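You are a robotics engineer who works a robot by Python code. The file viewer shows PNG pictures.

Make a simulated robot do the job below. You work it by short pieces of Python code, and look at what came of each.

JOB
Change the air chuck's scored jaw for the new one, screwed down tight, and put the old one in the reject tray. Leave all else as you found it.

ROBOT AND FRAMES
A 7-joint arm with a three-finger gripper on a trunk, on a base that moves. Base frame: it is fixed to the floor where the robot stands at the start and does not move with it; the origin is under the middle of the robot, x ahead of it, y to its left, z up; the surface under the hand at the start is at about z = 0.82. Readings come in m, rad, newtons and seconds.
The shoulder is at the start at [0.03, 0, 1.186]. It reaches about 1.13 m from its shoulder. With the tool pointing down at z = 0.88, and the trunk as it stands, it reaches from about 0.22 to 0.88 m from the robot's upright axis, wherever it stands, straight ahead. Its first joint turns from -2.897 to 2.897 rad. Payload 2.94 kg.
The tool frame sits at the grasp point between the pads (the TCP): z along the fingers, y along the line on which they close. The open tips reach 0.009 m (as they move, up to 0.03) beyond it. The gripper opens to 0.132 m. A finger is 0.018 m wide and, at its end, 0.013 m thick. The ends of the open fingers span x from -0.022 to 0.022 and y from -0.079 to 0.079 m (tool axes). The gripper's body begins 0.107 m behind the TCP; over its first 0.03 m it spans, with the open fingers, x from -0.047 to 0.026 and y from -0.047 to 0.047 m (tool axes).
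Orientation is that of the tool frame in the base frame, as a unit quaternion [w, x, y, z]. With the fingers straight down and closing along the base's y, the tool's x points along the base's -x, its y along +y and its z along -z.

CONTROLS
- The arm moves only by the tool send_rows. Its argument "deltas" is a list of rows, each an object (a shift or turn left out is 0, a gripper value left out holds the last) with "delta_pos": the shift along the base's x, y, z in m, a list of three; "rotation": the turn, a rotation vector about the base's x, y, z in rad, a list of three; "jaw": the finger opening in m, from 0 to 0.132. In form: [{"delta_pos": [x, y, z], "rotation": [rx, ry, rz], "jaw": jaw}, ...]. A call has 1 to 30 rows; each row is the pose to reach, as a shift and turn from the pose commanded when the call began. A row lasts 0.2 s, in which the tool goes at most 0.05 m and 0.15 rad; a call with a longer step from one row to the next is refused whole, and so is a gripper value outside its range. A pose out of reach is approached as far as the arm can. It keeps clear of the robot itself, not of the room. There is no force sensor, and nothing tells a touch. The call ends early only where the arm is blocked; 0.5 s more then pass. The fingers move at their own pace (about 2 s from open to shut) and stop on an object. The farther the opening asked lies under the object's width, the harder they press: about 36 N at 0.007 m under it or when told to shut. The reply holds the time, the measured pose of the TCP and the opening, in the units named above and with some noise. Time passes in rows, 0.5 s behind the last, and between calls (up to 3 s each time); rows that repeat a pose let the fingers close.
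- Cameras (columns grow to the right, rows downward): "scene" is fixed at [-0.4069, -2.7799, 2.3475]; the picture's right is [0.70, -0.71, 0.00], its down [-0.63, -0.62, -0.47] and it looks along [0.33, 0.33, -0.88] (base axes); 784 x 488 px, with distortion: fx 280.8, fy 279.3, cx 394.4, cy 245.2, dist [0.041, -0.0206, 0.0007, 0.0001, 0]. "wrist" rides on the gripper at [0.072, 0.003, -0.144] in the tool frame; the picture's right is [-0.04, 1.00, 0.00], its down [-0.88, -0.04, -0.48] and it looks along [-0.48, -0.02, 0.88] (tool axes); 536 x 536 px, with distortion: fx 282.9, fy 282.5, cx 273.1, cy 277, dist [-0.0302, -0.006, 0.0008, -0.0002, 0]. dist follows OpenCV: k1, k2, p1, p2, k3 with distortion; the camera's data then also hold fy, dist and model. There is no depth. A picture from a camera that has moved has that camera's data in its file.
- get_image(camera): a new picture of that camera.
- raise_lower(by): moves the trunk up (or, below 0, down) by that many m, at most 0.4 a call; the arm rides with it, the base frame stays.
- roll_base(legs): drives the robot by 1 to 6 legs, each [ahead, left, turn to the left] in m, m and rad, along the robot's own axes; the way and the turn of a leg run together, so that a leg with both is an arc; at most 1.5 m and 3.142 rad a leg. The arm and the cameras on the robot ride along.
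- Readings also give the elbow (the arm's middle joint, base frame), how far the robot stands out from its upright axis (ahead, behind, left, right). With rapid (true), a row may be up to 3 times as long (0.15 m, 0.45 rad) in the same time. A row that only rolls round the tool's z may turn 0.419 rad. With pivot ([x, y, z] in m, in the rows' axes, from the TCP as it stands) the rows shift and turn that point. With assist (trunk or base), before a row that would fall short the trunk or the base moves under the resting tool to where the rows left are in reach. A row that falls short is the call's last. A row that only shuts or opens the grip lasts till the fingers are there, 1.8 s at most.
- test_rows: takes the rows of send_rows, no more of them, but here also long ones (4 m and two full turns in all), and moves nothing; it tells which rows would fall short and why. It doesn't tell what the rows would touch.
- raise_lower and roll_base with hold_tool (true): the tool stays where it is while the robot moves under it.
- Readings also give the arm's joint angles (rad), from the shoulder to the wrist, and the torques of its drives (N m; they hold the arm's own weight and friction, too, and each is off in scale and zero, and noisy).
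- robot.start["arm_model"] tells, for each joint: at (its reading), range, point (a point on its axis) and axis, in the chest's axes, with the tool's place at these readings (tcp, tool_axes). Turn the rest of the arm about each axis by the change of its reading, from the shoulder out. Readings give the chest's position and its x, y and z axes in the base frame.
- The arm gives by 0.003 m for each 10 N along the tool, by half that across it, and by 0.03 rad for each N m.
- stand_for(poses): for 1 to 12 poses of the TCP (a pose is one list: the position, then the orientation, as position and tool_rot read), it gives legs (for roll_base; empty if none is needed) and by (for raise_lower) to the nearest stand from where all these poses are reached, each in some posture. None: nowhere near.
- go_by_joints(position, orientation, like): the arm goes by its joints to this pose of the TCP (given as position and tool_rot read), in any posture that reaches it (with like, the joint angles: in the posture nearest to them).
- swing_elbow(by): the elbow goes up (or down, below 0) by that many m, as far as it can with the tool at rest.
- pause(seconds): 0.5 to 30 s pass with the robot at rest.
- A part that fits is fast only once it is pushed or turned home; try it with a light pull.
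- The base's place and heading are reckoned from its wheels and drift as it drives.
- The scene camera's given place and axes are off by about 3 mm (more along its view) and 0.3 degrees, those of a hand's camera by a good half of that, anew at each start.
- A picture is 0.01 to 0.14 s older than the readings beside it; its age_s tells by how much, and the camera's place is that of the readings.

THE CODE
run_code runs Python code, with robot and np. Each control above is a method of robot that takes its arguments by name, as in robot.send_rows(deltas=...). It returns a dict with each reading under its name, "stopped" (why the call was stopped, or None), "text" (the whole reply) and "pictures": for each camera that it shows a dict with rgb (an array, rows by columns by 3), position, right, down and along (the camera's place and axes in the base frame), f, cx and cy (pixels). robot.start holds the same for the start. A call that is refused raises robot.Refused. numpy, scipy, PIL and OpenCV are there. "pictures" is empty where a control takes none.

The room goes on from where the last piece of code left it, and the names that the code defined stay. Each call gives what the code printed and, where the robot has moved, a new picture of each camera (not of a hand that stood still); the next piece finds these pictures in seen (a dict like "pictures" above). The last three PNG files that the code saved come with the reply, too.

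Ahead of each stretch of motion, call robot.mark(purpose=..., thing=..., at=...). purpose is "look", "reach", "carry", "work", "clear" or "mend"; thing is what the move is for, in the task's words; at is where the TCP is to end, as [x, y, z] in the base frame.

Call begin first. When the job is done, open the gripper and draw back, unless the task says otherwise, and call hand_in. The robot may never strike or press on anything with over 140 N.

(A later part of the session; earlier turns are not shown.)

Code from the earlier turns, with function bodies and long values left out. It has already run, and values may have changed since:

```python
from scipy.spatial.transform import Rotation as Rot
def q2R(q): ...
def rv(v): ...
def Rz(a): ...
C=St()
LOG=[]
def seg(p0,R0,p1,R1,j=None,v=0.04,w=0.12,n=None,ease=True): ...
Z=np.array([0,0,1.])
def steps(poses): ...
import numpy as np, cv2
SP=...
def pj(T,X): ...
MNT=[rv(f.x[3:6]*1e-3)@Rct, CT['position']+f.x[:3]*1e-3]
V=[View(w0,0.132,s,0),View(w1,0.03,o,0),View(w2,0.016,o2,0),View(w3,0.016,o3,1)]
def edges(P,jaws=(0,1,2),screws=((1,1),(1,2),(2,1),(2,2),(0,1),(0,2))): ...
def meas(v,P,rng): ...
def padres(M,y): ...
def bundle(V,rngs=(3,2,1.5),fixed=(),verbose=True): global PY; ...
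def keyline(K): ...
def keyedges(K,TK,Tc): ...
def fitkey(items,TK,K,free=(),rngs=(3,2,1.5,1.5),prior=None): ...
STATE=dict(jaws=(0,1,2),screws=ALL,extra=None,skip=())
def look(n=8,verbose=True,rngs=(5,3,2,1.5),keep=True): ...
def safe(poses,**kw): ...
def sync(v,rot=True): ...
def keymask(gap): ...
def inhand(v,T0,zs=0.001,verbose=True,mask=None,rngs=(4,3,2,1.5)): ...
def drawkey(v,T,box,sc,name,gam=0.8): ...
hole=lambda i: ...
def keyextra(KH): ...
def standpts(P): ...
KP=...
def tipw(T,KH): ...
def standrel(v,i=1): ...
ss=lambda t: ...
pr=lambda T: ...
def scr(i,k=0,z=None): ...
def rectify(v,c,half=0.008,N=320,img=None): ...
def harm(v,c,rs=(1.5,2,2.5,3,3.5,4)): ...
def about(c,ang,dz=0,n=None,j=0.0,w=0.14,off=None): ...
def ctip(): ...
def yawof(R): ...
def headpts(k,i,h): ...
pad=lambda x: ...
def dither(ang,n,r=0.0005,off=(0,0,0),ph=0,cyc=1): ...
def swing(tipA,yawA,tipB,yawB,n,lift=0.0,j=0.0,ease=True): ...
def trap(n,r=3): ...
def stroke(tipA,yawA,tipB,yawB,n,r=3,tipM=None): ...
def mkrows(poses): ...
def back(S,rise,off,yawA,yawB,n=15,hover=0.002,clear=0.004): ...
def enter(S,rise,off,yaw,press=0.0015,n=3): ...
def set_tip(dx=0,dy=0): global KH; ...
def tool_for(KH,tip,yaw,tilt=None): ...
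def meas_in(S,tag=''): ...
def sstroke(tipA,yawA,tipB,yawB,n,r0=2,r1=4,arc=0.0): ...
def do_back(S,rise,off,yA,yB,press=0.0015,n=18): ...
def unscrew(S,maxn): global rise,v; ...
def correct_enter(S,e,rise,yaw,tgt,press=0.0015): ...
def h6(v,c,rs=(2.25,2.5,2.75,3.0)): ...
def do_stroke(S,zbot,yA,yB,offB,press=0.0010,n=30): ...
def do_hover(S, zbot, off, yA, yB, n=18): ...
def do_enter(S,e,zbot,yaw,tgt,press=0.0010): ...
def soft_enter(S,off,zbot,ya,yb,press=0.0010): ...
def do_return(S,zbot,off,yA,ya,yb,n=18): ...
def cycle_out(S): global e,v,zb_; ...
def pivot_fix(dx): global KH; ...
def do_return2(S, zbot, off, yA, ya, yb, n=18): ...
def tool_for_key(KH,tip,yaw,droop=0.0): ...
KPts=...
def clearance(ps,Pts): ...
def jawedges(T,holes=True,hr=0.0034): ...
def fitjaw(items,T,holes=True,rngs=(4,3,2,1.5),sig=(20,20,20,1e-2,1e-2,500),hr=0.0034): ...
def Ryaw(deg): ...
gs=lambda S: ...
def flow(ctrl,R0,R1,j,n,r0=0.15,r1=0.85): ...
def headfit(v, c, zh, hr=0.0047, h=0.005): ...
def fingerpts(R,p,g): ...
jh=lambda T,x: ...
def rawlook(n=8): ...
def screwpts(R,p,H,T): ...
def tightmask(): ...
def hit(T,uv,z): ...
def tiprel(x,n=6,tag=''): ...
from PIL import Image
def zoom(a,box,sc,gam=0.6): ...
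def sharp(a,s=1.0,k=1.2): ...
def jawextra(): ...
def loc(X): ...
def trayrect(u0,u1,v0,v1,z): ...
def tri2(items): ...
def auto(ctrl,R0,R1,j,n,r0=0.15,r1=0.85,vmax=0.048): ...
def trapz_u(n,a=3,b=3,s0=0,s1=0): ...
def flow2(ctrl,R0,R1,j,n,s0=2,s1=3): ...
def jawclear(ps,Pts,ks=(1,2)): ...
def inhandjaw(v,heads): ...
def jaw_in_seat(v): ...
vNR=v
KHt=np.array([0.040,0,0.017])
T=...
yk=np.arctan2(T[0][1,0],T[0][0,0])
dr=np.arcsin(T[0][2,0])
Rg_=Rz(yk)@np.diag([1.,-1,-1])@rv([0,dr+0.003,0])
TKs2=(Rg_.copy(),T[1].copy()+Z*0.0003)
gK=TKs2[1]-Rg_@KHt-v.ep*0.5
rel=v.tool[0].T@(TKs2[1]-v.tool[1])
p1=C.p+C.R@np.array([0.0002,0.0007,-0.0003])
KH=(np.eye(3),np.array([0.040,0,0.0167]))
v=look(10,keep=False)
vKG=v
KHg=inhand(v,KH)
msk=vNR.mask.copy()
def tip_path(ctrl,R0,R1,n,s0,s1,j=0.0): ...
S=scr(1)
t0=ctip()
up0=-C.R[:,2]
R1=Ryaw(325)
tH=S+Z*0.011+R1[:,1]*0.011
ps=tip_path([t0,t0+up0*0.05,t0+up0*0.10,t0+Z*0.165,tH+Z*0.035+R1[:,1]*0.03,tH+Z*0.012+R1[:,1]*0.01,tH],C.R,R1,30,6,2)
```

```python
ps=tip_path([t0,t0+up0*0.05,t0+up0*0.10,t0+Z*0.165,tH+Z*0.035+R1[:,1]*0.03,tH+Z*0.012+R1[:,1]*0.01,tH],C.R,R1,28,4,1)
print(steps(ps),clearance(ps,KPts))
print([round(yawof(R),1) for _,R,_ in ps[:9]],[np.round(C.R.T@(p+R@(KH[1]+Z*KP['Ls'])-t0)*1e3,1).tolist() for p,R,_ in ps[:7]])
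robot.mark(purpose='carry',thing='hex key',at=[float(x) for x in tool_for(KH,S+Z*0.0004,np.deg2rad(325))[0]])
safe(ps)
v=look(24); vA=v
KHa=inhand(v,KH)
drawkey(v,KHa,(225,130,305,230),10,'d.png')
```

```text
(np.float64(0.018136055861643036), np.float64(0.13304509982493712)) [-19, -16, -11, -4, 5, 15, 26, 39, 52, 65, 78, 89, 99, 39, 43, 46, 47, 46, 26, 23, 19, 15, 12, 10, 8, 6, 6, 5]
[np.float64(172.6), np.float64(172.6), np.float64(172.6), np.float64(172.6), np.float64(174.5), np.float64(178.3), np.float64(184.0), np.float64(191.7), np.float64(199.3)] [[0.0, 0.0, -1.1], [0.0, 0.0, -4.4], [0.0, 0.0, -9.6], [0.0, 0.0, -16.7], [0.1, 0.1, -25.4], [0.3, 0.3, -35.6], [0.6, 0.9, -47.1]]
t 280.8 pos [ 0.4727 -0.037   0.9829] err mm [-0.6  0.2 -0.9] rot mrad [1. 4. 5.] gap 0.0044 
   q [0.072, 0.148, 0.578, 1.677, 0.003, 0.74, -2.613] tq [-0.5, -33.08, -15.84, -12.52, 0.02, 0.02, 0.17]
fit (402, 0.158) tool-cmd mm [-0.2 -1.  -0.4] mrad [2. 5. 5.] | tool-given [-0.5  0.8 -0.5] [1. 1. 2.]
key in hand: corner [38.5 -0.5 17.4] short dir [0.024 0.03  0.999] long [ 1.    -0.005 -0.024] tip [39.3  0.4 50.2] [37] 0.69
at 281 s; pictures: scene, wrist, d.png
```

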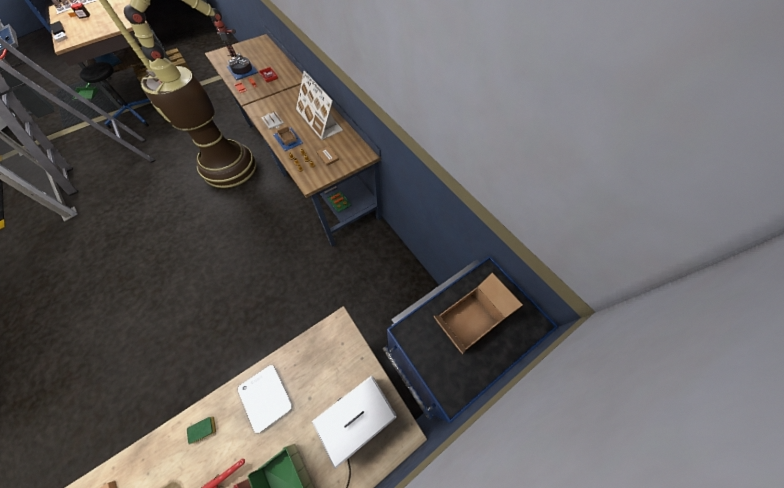

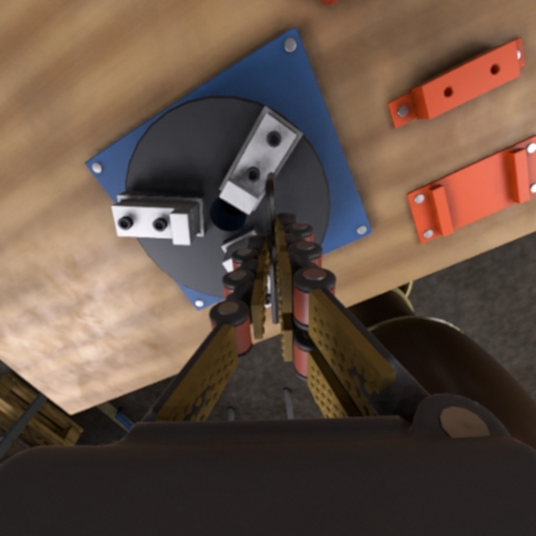

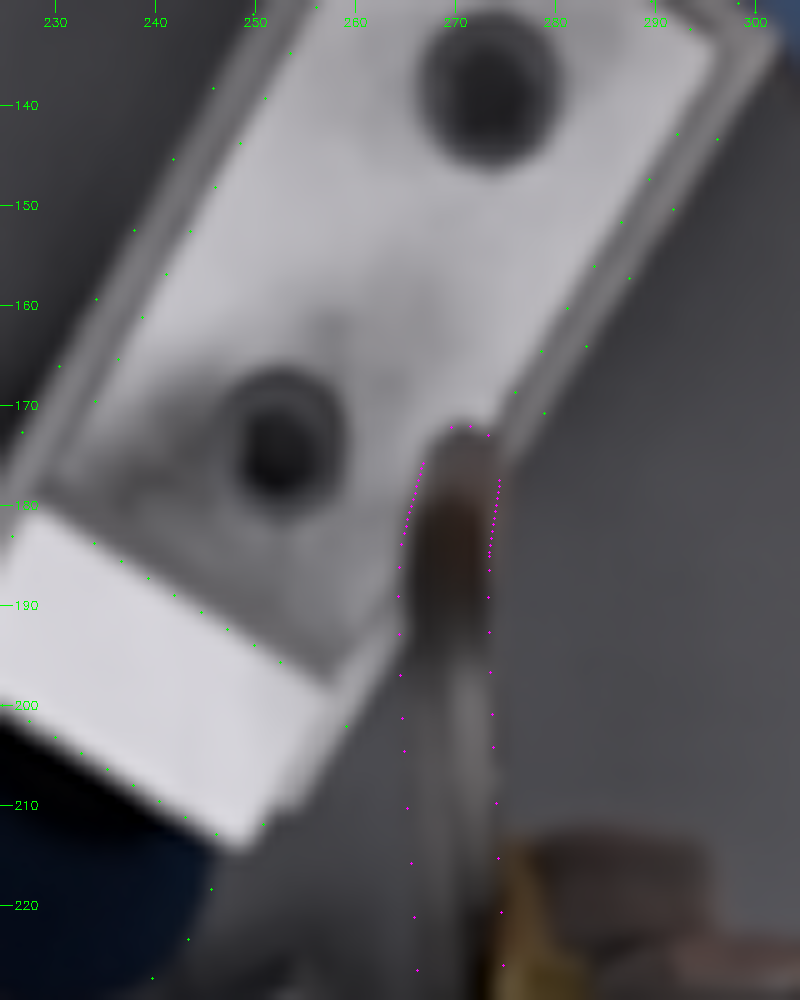

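```python
def headinfo(v,i,dz,show=True):
    msk=v.mask.copy(); v.mask=np.zeros_like(msk); c=headfit(v,scr(i),SP['zh']+dz); v.mask=msk
    h=h6(v,c-Z*0.0005)
    if show: print('screw',i,'dz',dz,'base',((c-scr(i))*1e3).round(2),'h6',round(abs(h),2),round(np.rad2deg(np.angle(h))/6%60,1))
    return c
for i in (1,2):
    for dz in (0.003,0.004,0.005):
        a=headinfo(vA,i,dz); b=headinfo(vNR,i,dz,False); print('    minus release view',((a-b)*1e3).round(2))
    c=headinfo(vA,i,0.004); harm(vA,c-Z*0.0005,(2,2.5,3,3.5)); harm(vNR,headinfo(vNR,i,0.004,False)-Z*0.0005,(2,2.5,3,3.5))
def norm(a): 
    a=a.mean(-1); lo,hi=np.percentile(a[60:260,60:260],[0.5,97]); return (np.clip((a-lo)/(hi-lo),0,1)*255).astype(np.uint8)
Image.fromarray(np.vstack([np.hstack([norm(rectify(x,headinfo(x,i,0.004,False))) for i in (1,2)]) for x in (vA,vNR)])).save('r.png')
for tp in ([0.040,0,0.0497],[0.0393,0.0004,0.0502]):
    print(pj(MNT,np.array([tp,np.array(tp)+[0.0029,0,0],np.array(tp)+[0.0025,0,0]])).round(1).tolist())
print(KP)
Image.fromarray(np.hstack([zoom(x.w['rgbf'],(245,160,300,335),6,0.6) for x in (vKG,vA)])).save('z.png')
```

```text
screw 1 dz 0.003 base [-0.08  0.26  3.  ] h6 0.8 17.1
    minus release view [-0.11  0.79  0.  ]
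screw 1 dz 0.004 base [-0.    0.13  4.  ] h6 0.77 17.1
    minus release view [0.1  0.21 0.  ]
screw 1 dz 0.005 base [0.08 0.01 5.  ] h6 0.74 17.1
    minus release view [ 0.3  -0.37  0.  ]
screw 1 dz 0.004 base [-0.    0.13  4.  ] h6 0.77 17.1
r2.0 m20 h4-7 [1.32 0.87 0.57 0.19] corner(dark) 17
r2.5 m29 h4-7 [1.49 0.93 0.86 0.48] corner(dark) 17
r3.0 m39 h4-7 [1.14 0.78 0.64 0.59] corner(dark) 19
r3.5 m47 h4-7 [0.42 0.36 0.38 0.53] corner(dark) 27
r2.0 m19 h4-7 [1.33 1.58 0.95 0.52] corner(dark) 8
r2.5 m26 h4-7 [2.87 3.12 2.37 1.16] corner(dark) 7
r3.0 m36 h4-7 [4.27 3.39 3.28 1.53] corner(dark) 7
r3.5 m42 h4-7 [4.79 1.94 3.16 1.15] corner(dark) 7
screw 2 dz 0.003 base [-0.    0.07  3.  ] h6 0.63 46.2
    minus release view [-0.09  0.73  0.  ]
screw 2 dz 0.004 base [0.04 0.04 4.  ] h6 0.64 46.1
    minus release view [0.15 0.05 0.  ]
screw 2 dz 0.005 base [0.08 0.01 5.  ] h6 0.65 45.9
    minus release view [ 0.37 -0.55  0.  ]
screw 2 dz 0.004 base [0.04 0.04 4.  ] h6 0.64 46.1
r2.0 m26 h4-7 [0.49 0.49 0.26 0.39] corner(dark) 47
r2.5 m32 h4-7 [0.93 1.08 0.62 0.9 ] corner(dark) 47
r3.0 m40 h4-7 [1.17 1.31 0.75 0.96] corner(dark) 45
r3.5 m47 h4-7 [0.87 1.06 0.44 0.7 ] corner(dark) 43
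r2.0 m21 h4-7 [0.79 0.67 0.46 0.68] corner(dark) 41
r2.5 m32 h4-7 [2.35 1.28 0.71 1.3 ] corner(dark) 40
r3.0 m43 h4-7 [4.71 2.1  0.12 1.39] corner(dark) 7
r3.5 m51 h4-7 [6.27 2.38 1.62 0.7 ] corner(dark) 9
[[270.0, 175.2], [269.8, 170.4], [269.8, 171.1]]
[[270.7, 176.1], [270.5, 171.4], [270.5, 172.1]]
{'Ls': np.float64(0.03285718045293132), 'Ll': np.float64(0.09169761010099922), 'rb': np.float64(0.008349135641623132), 'rk': np.float64(0.0025028129415729824)}
at 281 s; pictures: r.png, z.png
```

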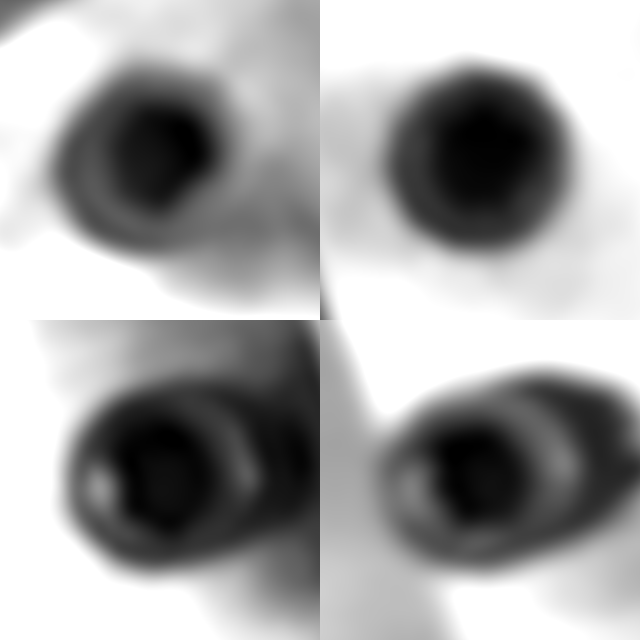

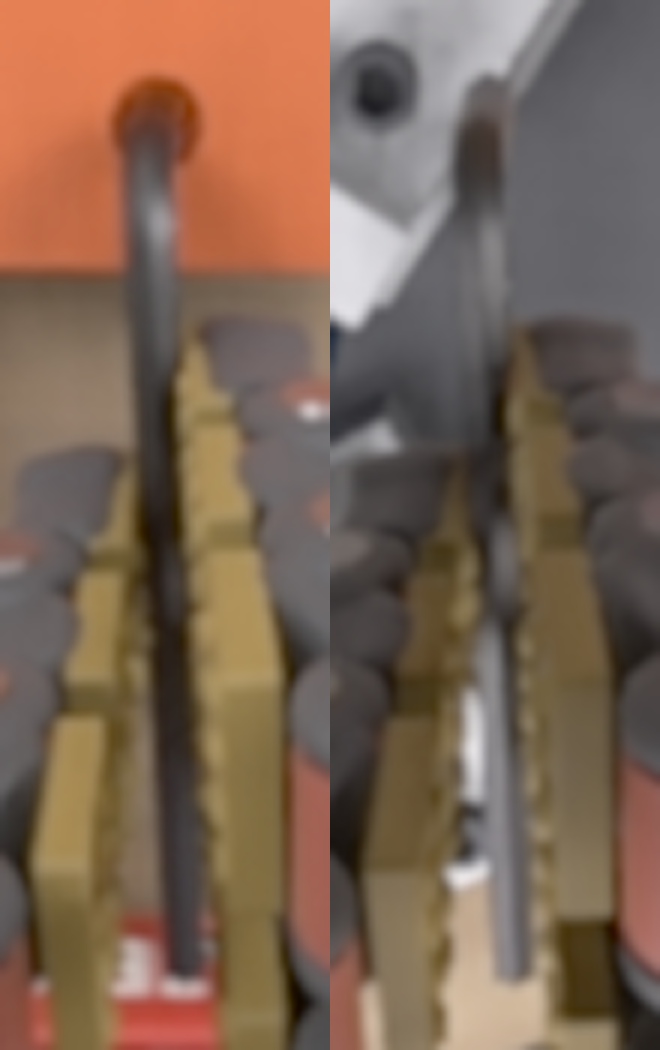

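```python
KH=(rv([-0.02,-0.01,0]),np.array([0.0401,-0.00015,0.0166])); print((KH[1]+KH[0][:,2]*KP['Ls'])*1e3)
STATE['extra']=keyextra(KH)
S=scr(1); zbot=0.0006
t0=ctip(); tH=S+Z*(zbot+0.0036+0.0015)-np.r_[vA.ep[:2],0]*0.5
robot.mark(purpose='work',thing='inner screw of the new jaw',at=[float(x) for x in tool_for(KH,S+Z*zbot,np.deg2rad(308))[0]])
ps=tip_path([t0,np.r_[tH[:2],t0[2]],tH+Z*0.002,tH],C.R,Ryaw(318),7,0,1)
safe(ps,verbose=False)
v,e=meas_in(S,'hover')
Image.fromarray(zoom(v.w['rgbf'],(245,150,295,205),14,0.6)).save('z.png')
```

```text
[39.7715  0.5071 49.449 ]
hover t 282.5 yaw 318.2 tip [-0.8   0.3   5.14] (tool xy [-0.83  0.33] ) cmd [0.1 0.5 5.7] rot [2. 7. 4.] tq [-1.06, -34.81, -15.87, -12.31, -0.03, -0.08, 0.18] gap 0.0044
at 283 s; pictures: scene, wrist, z.png
```

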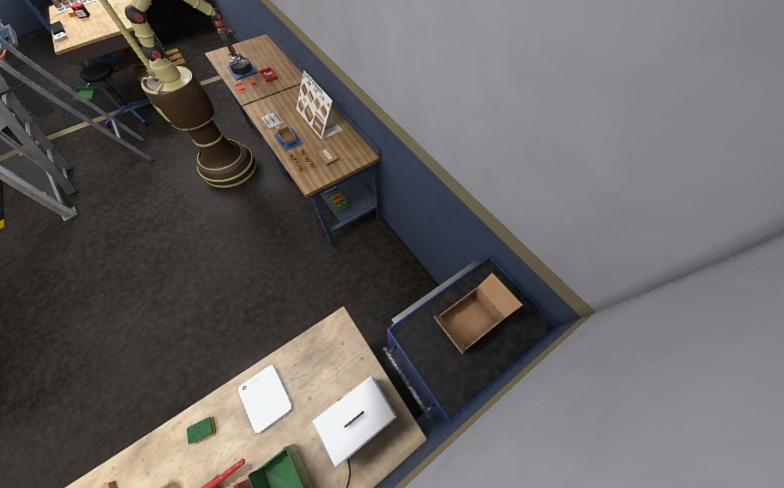

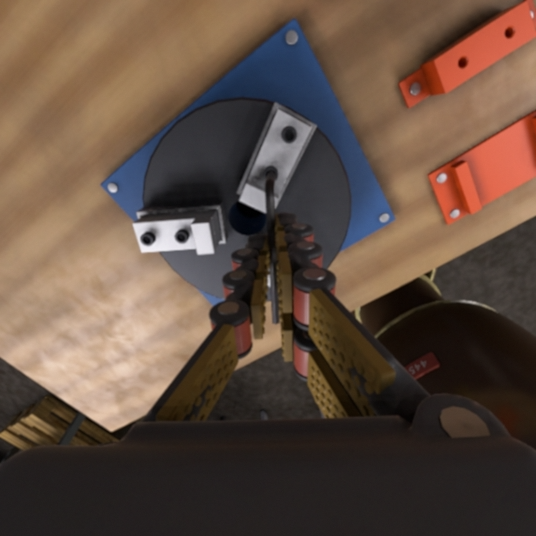

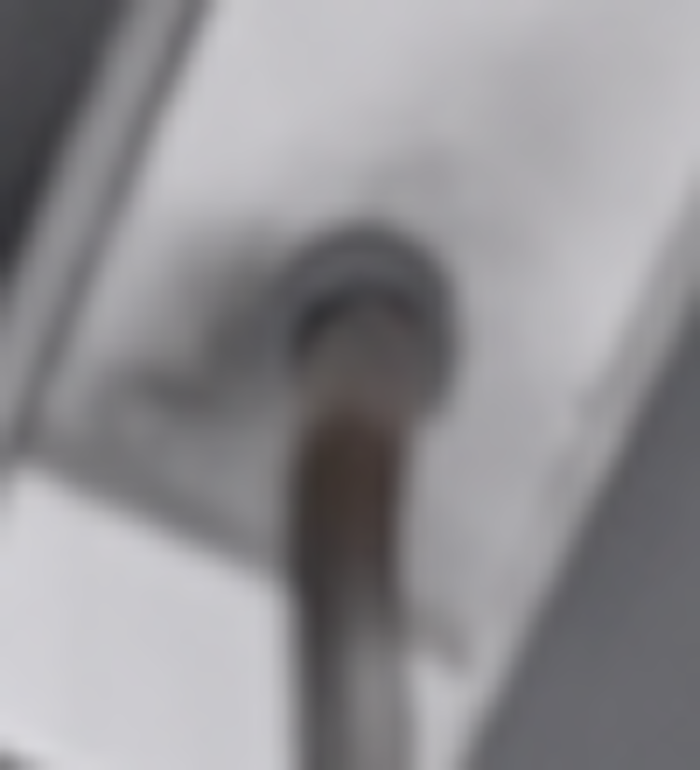

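```python
off=ctip()-S; off[2]=0; off[:2]+=(np.array([0,0.0001])-e[:2])*0.85
top=zbot+0.0036
zs=[top+0.0010,top,top-0.0008,top-0.0014,top-0.0018,top-0.0021,top-0.0023]; ys=[318,317,314,311,308,305,302]
safe([(*tool_for(KH,S+off+Z*z,np.deg2rad(y)),0.0) for z,y in zip(zs,ys)],verbose=False)
v,e=meas_in(S,'in')
Image.fromarray(zoom(v.w['rgbf'],(245,150,295,205),14,0.6)).save('z.png')
```

```text
in t 284.2 yaw 302.2 tip [0.03 0.09 1.97] (tool xy [-0.07 -0.06] ) cmd [0.8 0.3 1.9] rot [3. 9. 4.] tq [0.84, -35.01, -15.85, -13.01, -0.27, -1.02, 0.13] gap 0.0044
at 284 s; pictures: scene, wrist, z.png
```

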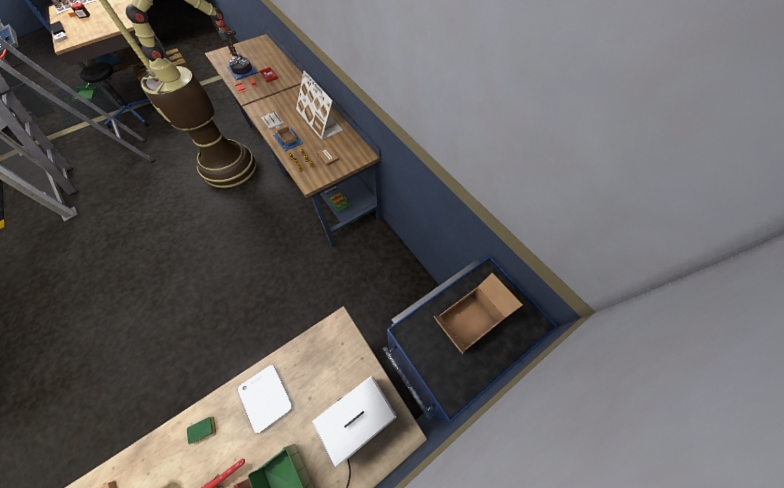

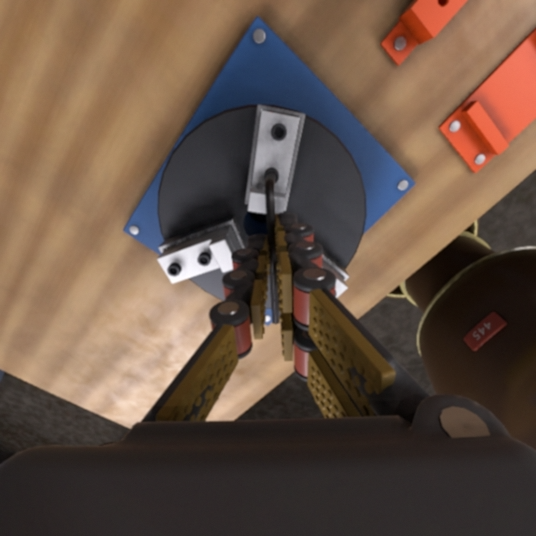

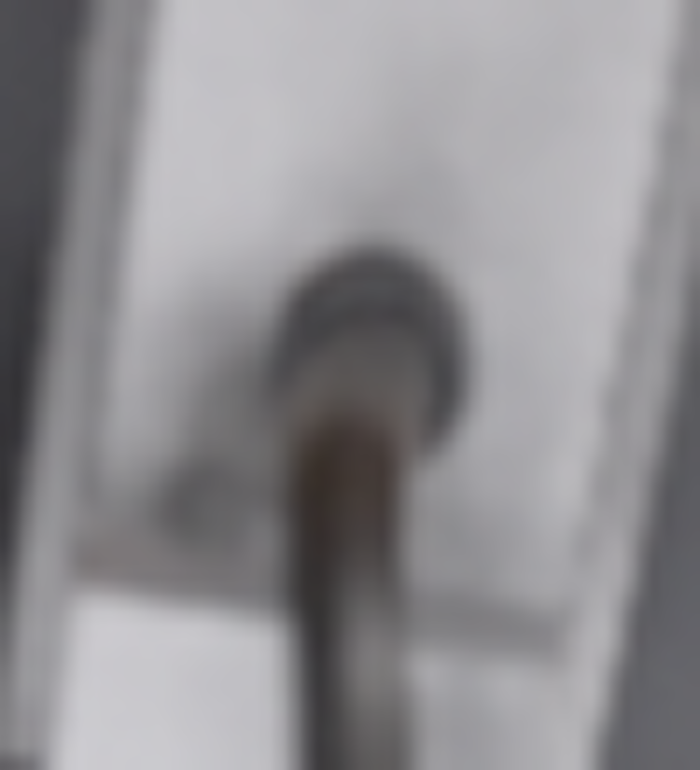

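```python
def lead(y,k=0.0006): a=np.deg2rad(y); return k*np.array([-np.sin(a),np.cos(a),0])
def cw(S,zA,zB,yA,yB,n,r0=3,r1=3,offB=np.zeros(3),pre=()):
    # clockwise stroke about the screw's axis; the command leads by the arm's lag
    t0=ctip()-S; o0=np.r_[t0[:2],0]-lead(yA); w=np.ones(n)
    for i in range(r0): w[i]=(i+1)/(r0+1)
    for i in range(r1): w[-1-i]=(i+1)/(r1+1)
    us=np.cumsum(w)/w.sum(); ps=[]
    for i,u in enumerate(us):
        y=yA+(yB-yA)*u; z=zA+(zB-zA)*u; z=z+(t0[2]-zA)*max(0,1-(i+1)/3)
        f=min(1,u*3)
        ps.append((*tool_for(KH,S+o0*(1-f)+offB*f+lead(y)+Z*z,np.deg2rad(y)),0.0))
    return ps
ps=cw(S,zbot-0.0006,zbot-0.0006-0.00076,302,30,28)
print(steps(ps))
safe(ps,rapid=True,verbose=False)
v,e=meas_in(S,'end1')
Image.fromarray(zoom(v.w['rgbf'],(245,150,295,205),14,0.6)).save('z.png')
```

```text
(np.float64(0.0075439146150953935), np.float64(0.18989182261698379))
end1 t 290.4 yaw 29.9 tip [ 0.01 -0.1   0.29] (tool xy [-0.04  0.09] ) cmd [-0.3  0.5 -0.8] rot [ 2. -4. -2.] tq [-0.76, -31.25, -14.3, -10.47, -0.12, 0.86, 0.21] gap 0.0044
at 290 s; pictures: scene, wrist, z.png
```

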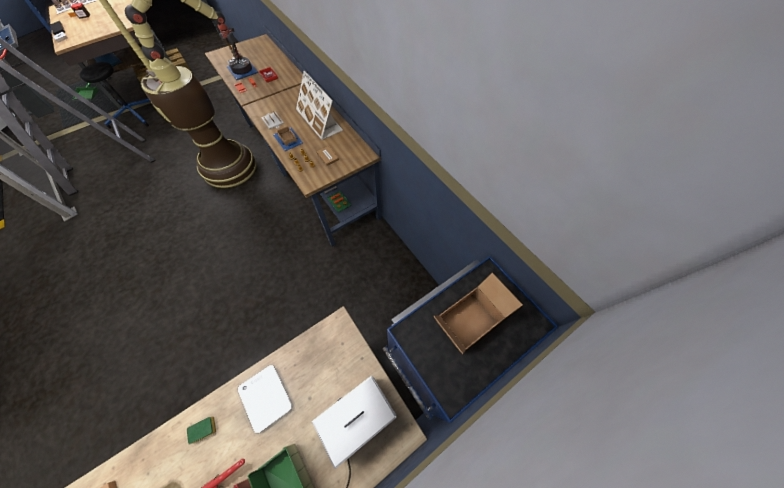

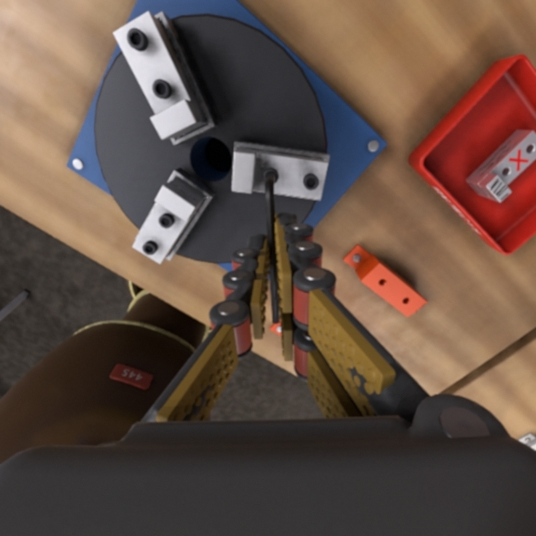

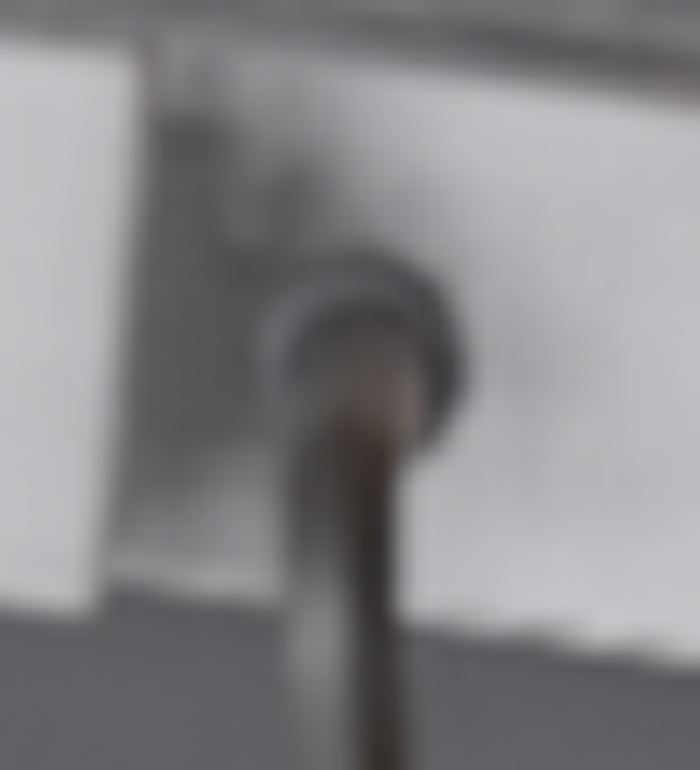

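```python
zbot=0.0003
def ret(S,zbot,off,yA,ya,n=17,zs=(),ys=()):
    t0=ctip(); z1=S[2]+zbot+0.0062; t1=np.r_[t0[:2],z1]; tU=S+off+Z*(zbot+0.0066)
    ps=[(C.p+Z*(z1-t0[2])*0.55,C.R,0.0),(C.p+Z*(z1-t0[2]),C.R,0.0)]+sstroke(t1,yA,tU,ya,n,1,5,0.0005)
    ps+=[(*tool_for(KH,S+off+Z*(zbot+z),np.deg2rad(y)),0.0) for z,y in zip(zs,ys)]
    return ps
ps=ret(S,zbot,np.zeros(3),30,338,zs=(0.0056,0.0050),ys=(338,337.5)); print(steps(ps))
safe(ps,rapid=True,verbose=False)
v,e=meas_in(S,'hover')
```

```text
(np.float64(0.01521930562663887), np.float64(0.38397243543875265))
hover t 294.7 yaw 338.1 tip [ 0.06 -0.18  5.3 ] (tool xy [0.08 0.14] ) cmd [0.  0.  5.3] rot [ 5.  6. 10.] tq [-0.19, -33.59, -15.78, -12.5, 0.08, -0.05, 0.24] gap 0.0044
at 295 s; pictures: scene, wrist
```

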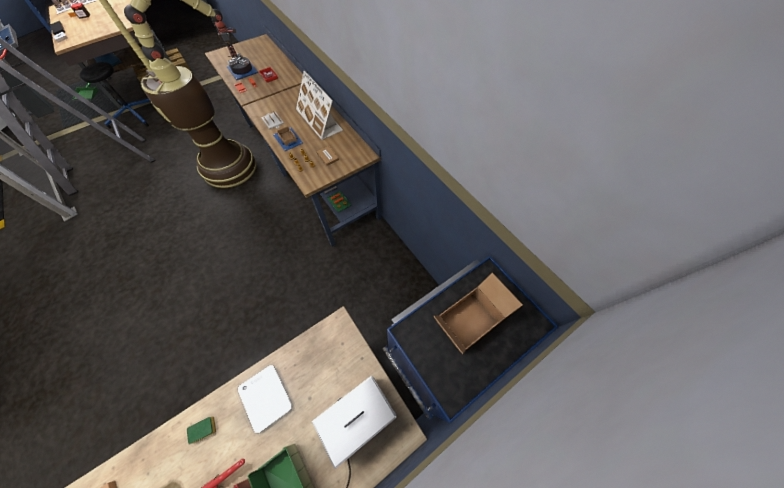

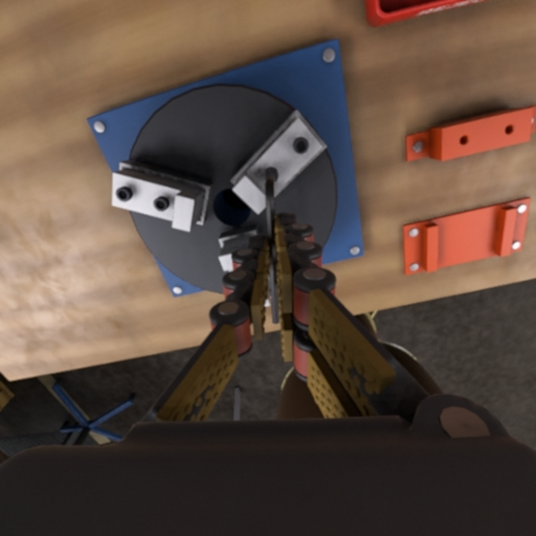

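```python
def enter_rows(S,zbot,off,zs=(0.0038,0.0028,0.0020,0.0014),ys=(337,335.5,334,332)):
    return [(*tool_for(KH,S+off+lead(y)*0.12*i+Z*(zbot+z),np.deg2rad(y)),0.0) for i,(z,y) in enumerate(zip(zs,ys))]
safe(enter_rows(S,zbot,np.zeros(3)),verbose=False)
v,e=meas_in(S,'in')
```

```text
in t 295.9 yaw 332.3 tip [-0.26 -0.24  0.39] (tool xy [-0.12  0.33] ) cmd [0.1 0.2 1.7] rot [-4.  3.  5.] tq [0.19, -34.66, -16.03, -12.57, -0.17, -0.86, 0.19] gap 0.0044
at 296 s; pictures: scene, wrist
```

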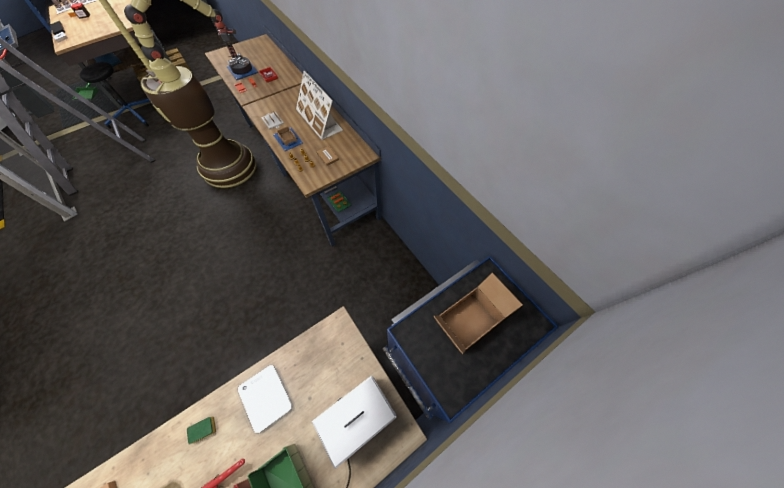

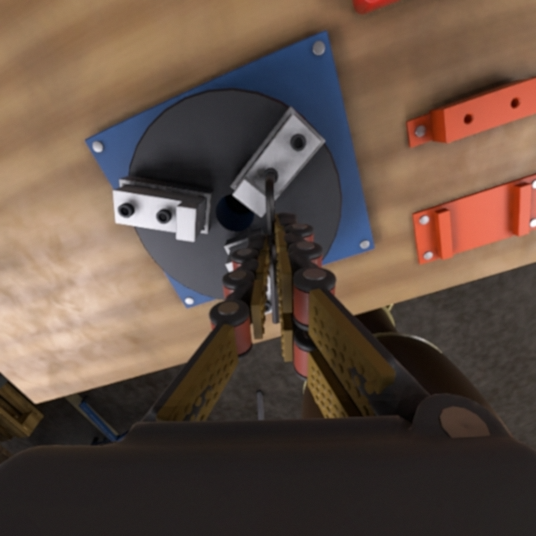

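```python
safe(cw(S,zbot-0.0005,zbot-0.0013,332,30,26),rapid=True,verbose=False)
v,e=meas_in(S,'end2')
zbot=max(e[2],zbot-0.0009) if e[2]<zbot else zbot; print('zbot',zbot)
if abs(e[2]-zbot)<0.0008 and np.linalg.norm(e[:2])<0.001:
    safe(ret(S,zbot,np.zeros(3),30,338,zs=(0.0056,0.0048),ys=(338,337.5))+enter_rows(S,zbot,np.zeros(3)),rapid=True,verbose=False)
    v,e=meas_in(S,'in')
```

```text
end2 t 301.4 yaw 30.1 tip [-0.08 -0.16 -0.42] (tool xy [-0.15  0.1 ] ) cmd [-0.3  0.5 -1. ] rot [-1. -6.  1.] tq [0.08, -32.09, -14.25, -10.38, -0.28, 0.85, 0.12] gap 0.0044
zbot -0.000418166466552794
in t 306.8 yaw 332.1 tip [-0.34 -0.18  0.96] (tool xy [-0.23  0.32] ) cmd [0.1 0.2 1. ] rot [4. 6. 2.] tq [0.0, -33.64, -16.33, -12.55, 0.11, -0.02, 0.13] gap 0.0044
at 307 s; pictures: scene, wrist
```

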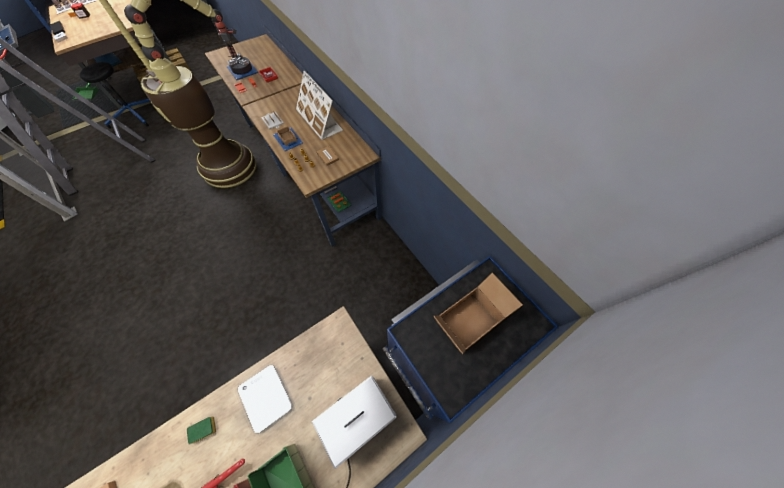

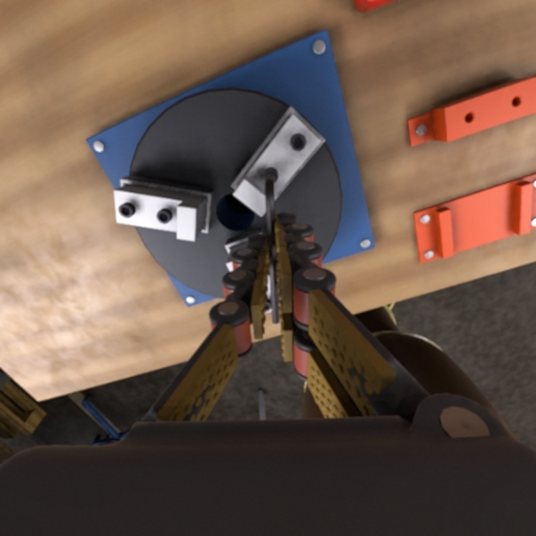

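```python
for i,(p,R,j,o) in enumerate(LOG):
    if j==0.0 and p[2]>0.95 and o['time_s']<215:
        er=Rot.from_matrix(q2R(o['tool_rot'])@R.T).as_rotvec()
        tp=loc(p+R@np.array([0.040,0,0.0497]))
        print(i,o['time_s'],'yaw %.0f'%yawof(R),'r %.0f z %.1f'%(tp[0]*1e3,(tp[2]-SP['zh'])*1e3),'ez %.0f'%(er[2]*1e3),'t7',o['joint torques'][6],'t2',o['joint torques'][1],'gap',o['finger_gap'])
```

```text
13 31.3 yaw 184 r 80 z 6.4 ez 0 t7 0.19 t2 -41.3 gap 0.0049
14 32.3 yaw 185 r 72 z 1.4 ez -5 t7 0.16 t2 -41.23 gap 0.0049
15 33.3 yaw 185 r 72 z -4.1 ez 3 t7 0.13 t2 -35.19 gap 0.0049
16 34.0 yaw 193 r 72 z -3.1 ez 2 t7 0.17 t2 -36.97 gap 0.0049
17 34.5 yaw 201 r 72 z -3.1 ez -2 t7 0.27 t2 -34.15 gap 0.0049
18 35.1 yaw 209 r 72 z -3.1 ez -3 t7 0.24 t2 -35.69 gap 0.0049
19 35.7 yaw 217 r 72 z -3.1 ez 1 t7 0.2 t2 -34.56 gap 0.0049
20 37.0 yaw 227 r 72 z -2.3 ez -6 t7 0.22 t2 -37.0 gap 0.0049
21 38.5 yaw 237 r 72 z -2.3 ez 2 t7 0.15 t2 -38.69 gap 0.0049
22 39.2 yaw 243 r 72 z -5.8 ez -1 t7 0.12 t2 -35.55 gap 0.0049
23 39.9 yaw 257 r 72 z -5.3 ez -1 t7 0.17 t2 -33.83 gap 0.0049
24 40.5 yaw 262 r 72 z -5.3 ez -0 t7 0.21 t2 -34.26 gap 0.0049
25 41.0 yaw 267 r 72 z -5.3 ez 4 t7 0.19 t2 -33.94 gap 0.0049
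26 41.5 yaw 272 r 72 z -5.3 ez -1 t7 0.2 t2 -33.44 gap 0.0049
27 42.1 yaw 278 r 72 z -5.3 ez 0 t7 0.24 t2 -33.26 gap 0.0049
28 42.8 yaw 285 r 72 z -5.3 ez 2 t7 0.18 t2 -34.08 gap 0.0049
29 43.4 yaw 293 r 72 z -5.3 ez 2 t7 0.19 t2 -33.3 gap 0.0049
30 45.0 yaw 340 r 72 z -4.8 ez 1 t7 0.21 t2 -31.1 gap 0.0049
31 47.9 yaw 190 r 80 z 4.2 ez -0 t7 0.18 t2 -42.03 gap 0.0049
32 50.3 yaw 37 r 72 z 2.6 ez 2 t7 0.17 t2 -35.65 gap 0.0049
33 51.1 yaw 37 r 72 z -4.1 ez 2 t7 0.17 t2 -34.2 gap 0.0049
34 56.8 yaw 340 r 72 z -2.9 ez 12 t7 0.39 t2 -30.7 gap 0.0049
35 60.6 yaw 37 r 72 z 3.4 ez 6 t7 0.15 t2 -35.58 gap 0.0049
36 61.2 yaw 37 r 70 z 2.4 ez 2 t7 0.17 t2 -35.06 gap 0.0049
37 62.5 yaw 37 r 72 z -3.3 ez 3 t7 0.24 t2 -33.22 gap 0.0049
38 68.9 yaw 340 r 72 z -2.2 ez 7 t7 0.3 t2 -34.3 gap 0.0049
39 73.9 yaw 37 r 73 z -2.5 ez 3 t7 0.28 t2 -32.56 gap 0.0049
40 80.2 yaw 340 r 73 z -1.4 ez 5 t7 0.3 t2 -32.98 gap 0.0049
41 85.3 yaw 37 r 73 z -1.6 ez 6 t7 0.28 t2 -33.45 gap 0.0049
42 91.9 yaw 340 r 73 z -0.5 ez 10 t7 0.25 t2 -35.28 gap 0.0049
43 96.9 yaw 37 r 73 z -1.0 ez 2 t7 0.22 t2 -29.11 gap 0.0049
44 97.5 yaw 37 r 73 z 4.6 ez 2 t7 0.24 t2 -36.41 gap 0.0049
45 98.6 yaw 37 r 72 z -1.0 ez 2 t7 0.11 t2 -33.73 gap 0.0049
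46 105.0 yaw 340 r 73 z -0.3 ez 10 t7 0.28 t2 -32.81 gap 0.0049
47 109.9 yaw 6 r 46 z 2.2 ez 1 t7 0.14 t2 -34.37 gap 0.0049
48 110.9 yaw 6 r 47 z -4.0 ez 5 t7 0.28 t2 -30.59 gap 0.0049
49 111.7 yaw 6 r 47 z -4.5 ez 7 t7 0.21 t2 -29.04 gap 0.0049
50 112.4 yaw 10 r 47 z -4.0 ez 2 t7 0.3 t2 -29.6 gap 0.0049
51 113.2 yaw 3 r 47 z -2.8 ez 5 t7 0.16 t2 -32.26 gap 0.0049
52 114.6 yaw 4 r 47 z -3.1 ez 1 t7 0.21 t2 -31.7 gap 0.0049
53 115.3 yaw 16 r 47 z -3.1 ez -0 t7 0.29 t2 -32.57 gap 0.0049
54 116.0 yaw 28 r 47 z -3.1 ez 2 t7 0.2 t2 -32.22 gap 0.0049
55 116.8 yaw 40 r 47 z -3.1 ez 4 t7 0.13 t2 -30.73 gap 0.0049
56 117.4 yaw 46 r 47 z -3.1 ez 3 t7 0.29 t2 -32.32 gap 0.0049
57 117.9 yaw 50 r 47 z -3.1 ez 5 t7 0.28 t2 -32.33 gap 0.0049
58 118.5 yaw 54 r 47 z -3.1 ez 0 t7 0.22 t2 -35.11 gap 0.0049
59 119.1 yaw 57 r 47 z -5.3 ez -0 t7 0.25 t2 -32.34 gap 0.0049
60 119.8 yaw 60 r 47 z -5.3 ez 0 t7 0.18 t2 -32.17 gap 0.0049
61 120.3 yaw 62 r 47 z -5.3 ez 2 t7 0.18 t2 -32.89 gap 0.0049
62 120.9 yaw 64 r 47 z -5.3 ez 3 t7 0.14 t2 -32.67 gap 0.0049
63 121.6 yaw 66 r 47 z -5.3 ez -1 t7 0.11 t2 -34.39 gap 0.0049
64 122.0 yaw 68 r 47 z -5.3 ez -0 t7 0.17 t2 -34.43 gap 0.0049
65 122.5 yaw 70 r 47 z -5.3 ez 1 t7 0.19 t2 -34.11 gap 0.0049
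66 123.3 yaw 72 r 47 z -5.3 ez 3 t7 0.24 t2 -35.02 gap 0.0049
67 128.9 yaw 340 r 47 z -3.7 ez 10 t7 0.33 t2 -32.63 gap 0.0049
68 133.6 yaw 36 r 47 z 1.6 ez 6 t7 0.16 t2 -35.6 gap 0.0049
69 134.8 yaw 36 r 47 z -4.1 ez 6 t7 0.15 t2 -33.64 gap 0.0049
70 141.0 yaw 340 r 46 z -3.3 ez 3 t7 0.31 t2 -29.94 gap 0.0049
71 145.8 yaw 36 r 47 z 2.3 ez 4 t7 0.16 t2 -34.95 gap 0.0049
72 146.8 yaw 36 r 47 z -3.4 ez 6 t7 0.2 t2 -31.95 gap 0.0049
73 153.2 yaw 340 r 46 z -2.6 ez 8 t7 0.15 t2 -30.84 gap 0.0049
74 158.0 yaw 36 r 47 z 3.0 ez 2 t7 0.17 t2 -35.23 gap 0.0049
75 159.1 yaw 36 r 47 z -2.7 ez 4 t7 0.16 t2 -27.27 gap 0.0049
76 159.9 yaw 36 r 47 z 3.5 ez 2 t7 0.13 t2 -34.72 gap 0.0049
77 162.5 yaw 36 r 47 z -2.5 ez 6 t7 0.3 t2 -34.6 gap 0.0049
78 168.9 yaw 340 r 46 z -1.9 ez 7 t7 0.09 t2 -30.27 gap 0.0049
79 174.5 yaw 36 r 47 z -2.1 ez -4 t7 0.2 t2 -27.07 gap 0.0049
80 175.5 yaw 36 r 47 z 3.7 ez 6 t7 0.21 t2 -35.47 gap 0.0049
81 176.9 yaw 36 r 47 z -2.3 ez 8 t7 0.24 t2 -33.31 gap 0.0049
82 183.4 yaw 342 r 46 z -2.1 ez 3 t7 0.2 t2 -32.39 gap 0.0049
83 187.6 yaw 158 r 46 z 0.9 ez 2 t7 0.15 t2 -40.43 gap 0.0049
84 188.4 yaw 159 r 46 z -1.9 ez -6 t7 0.19 t2 -39.37 gap 0.0049
85 192.8 yaw 342 r 46 z -1.9 ez 5 t7 0.3 t2 -32.7 gap 0.0049
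93 207.6 yaw 77 r 44 z -21.2 ez 4 t7 0.13 t2 -37.93 gap 0.0094
94 209.1 yaw 77 r 44 z 10.8 ez 4 t7 0.18 t2 -37.23 gap 0.0094
at 307 s; pictures: none, as the robot has not moved
```

```python
def cycle(S,zbot,tag,off=np.zeros(3)):
    safe(cw(S,zbot-0.0005,zbot-0.0013,yawof(C.R),30,26),rapid=True,verbose=False)
    v,e=meas_in(S,'end'+tag); zb=0.5*(e[2]+zbot-0.00083)
    if not(abs(e[2]-zb)<0.0006 and np.linalg.norm(e[:2])<0.001): return zb,False
    safe(ret(S,zb,off,30,338,zs=(0.0056,0.0048),ys=(338,337.5))+enter_rows(S,zb,off),rapid=True,verbose=False)
    v,e=meas_in(S,'in')
    return zb,(e[2]<zb+0.0020 and np.linalg.norm(e[:2])<0.0009)
offI=np.array([0.0002,0.0001,0])
for tag in '34':
    zbot,ok=cycle(S,zbot,tag,offI); print(zbot,ok)
    if not ok: break
```

```text
end3 t 312.2 yaw 30.2 tip [ 0.08 -0.59 -1.39] (tool xy [-0.23  0.55] ) cmd [-0.3  0.5 -1.7] rot [-2. -3.  3.] tq [-0.84, -30.57, -14.55, -11.57, 0.07, -0.16, 0.17] gap 0.0044
in t 317.7 yaw 332.1 tip [ 0.08 -0.56  1.56] (tool xy [0.32 0.46] ) cmd [0.3 0.3 0.1] rot [3. 5. 2.] tq [-0.49, -32.28, -15.04, -12.15, -0.22, -0.98, 0.2] gap 0.0044
-0.0013196391437093626 False
at 318 s; pictures: scene, wrist
```

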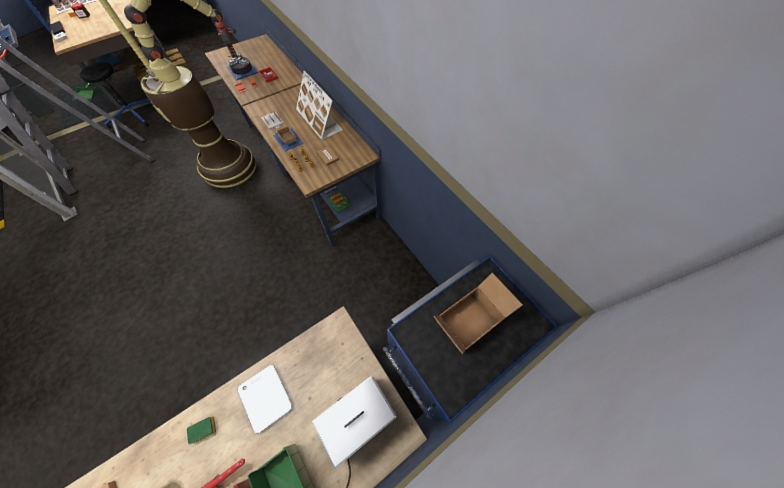

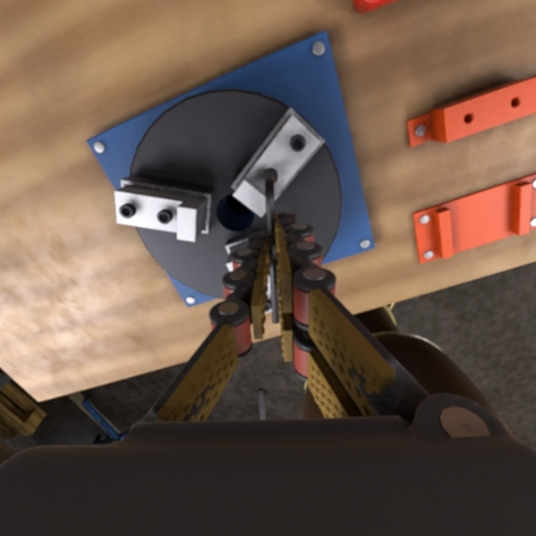

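```python
t0=ctip(); d=-C.R[:,0]*0.0006
safe([(*tool_for(KH,t0+d*f,np.deg2rad(y)),0.0) for f,y in ((0.6,334),(1,336))],verbose=False)
v,e=meas_in(S,'in')
Image.fromarray(zoom(v.w['rgbf'],(245,150,295,205),14,0.6)).save('z.png')
```

```text
in t 318.3 yaw 336.0 tip [-0.02 -0.55  1.46] (tool xy [0.21 0.51] ) cmd [-0.2  0.6  0.1] rot [-3.  2. -1.] tq [-0.3, -32.04, -15.02, -11.99, -0.04, -0.61, 0.24] gap 0.0044
at 318 s; pictures: scene, wrist, z.png
```

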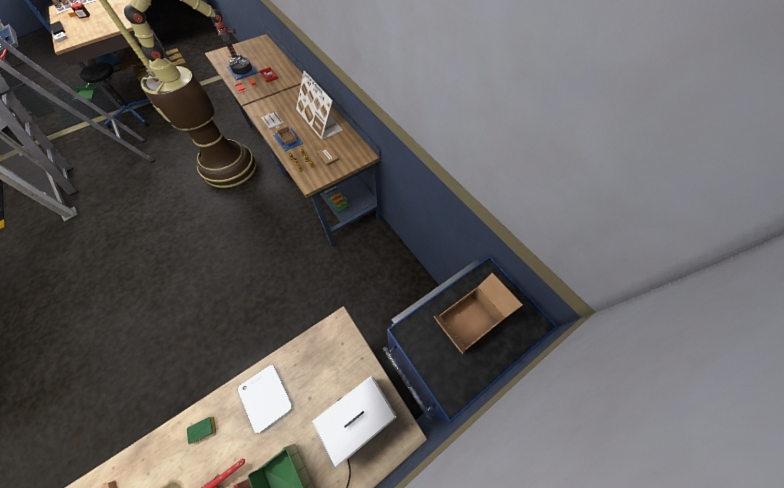

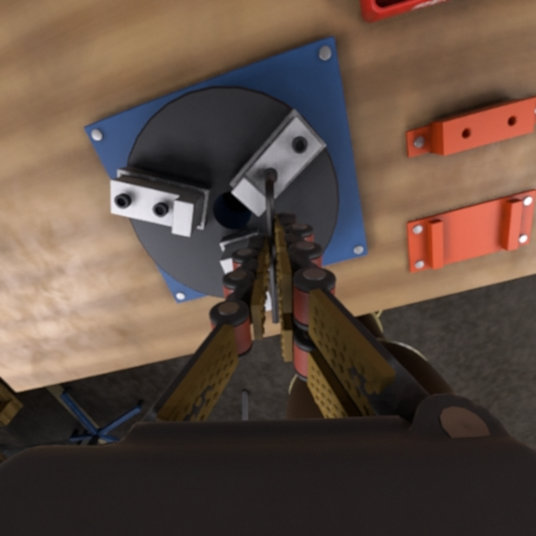

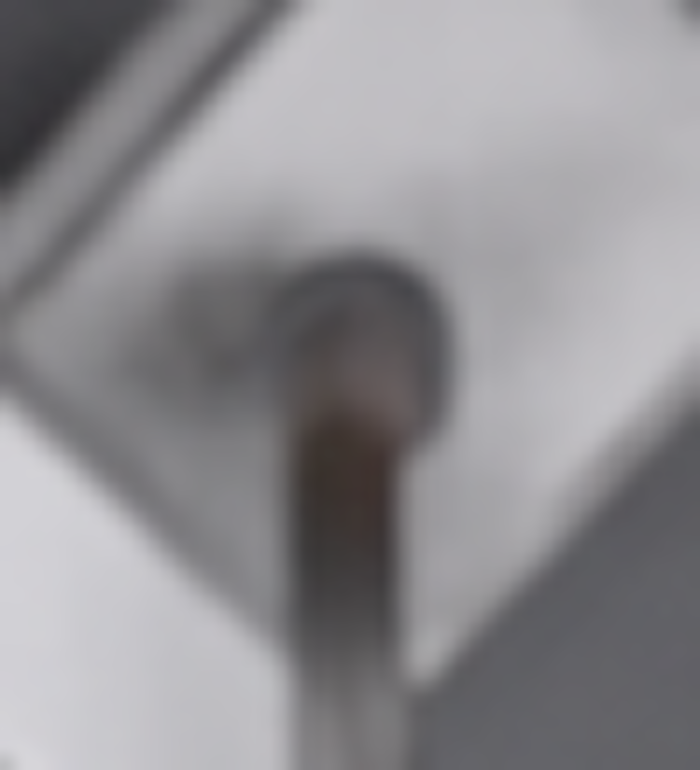

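```python
o_=np.array([0.0,-0.0001,0])
safe([(*tool_for(KH,S+o_+lead(y)*f+Z*z,np.deg2rad(y)),0.0) for f,y,z in ((0.3,334,0.0001),(0.6,331,0.0),(1,328,-0.0001),(1,325,-0.0002),(1,322,-0.0002))],verbose=False)
v,e=meas_in(S,'in')
Image.fromarray(zoom(v.w['rgbf'],(245,150,295,205),14,0.6)).save('z.png')
```

```text
in t 319.6 yaw 322.0 tip [-0.25 -0.16  1.15] (tool xy [-0.11  0.28] ) cmd [ 0.4  0.4 -0.2] rot [ 4.  4. -1.] tq [0.52, -32.64, -15.48, -13.07, -0.35, -1.48, 0.16] gap 0.0044
at 320 s; pictures: scene, wrist, z.png
```

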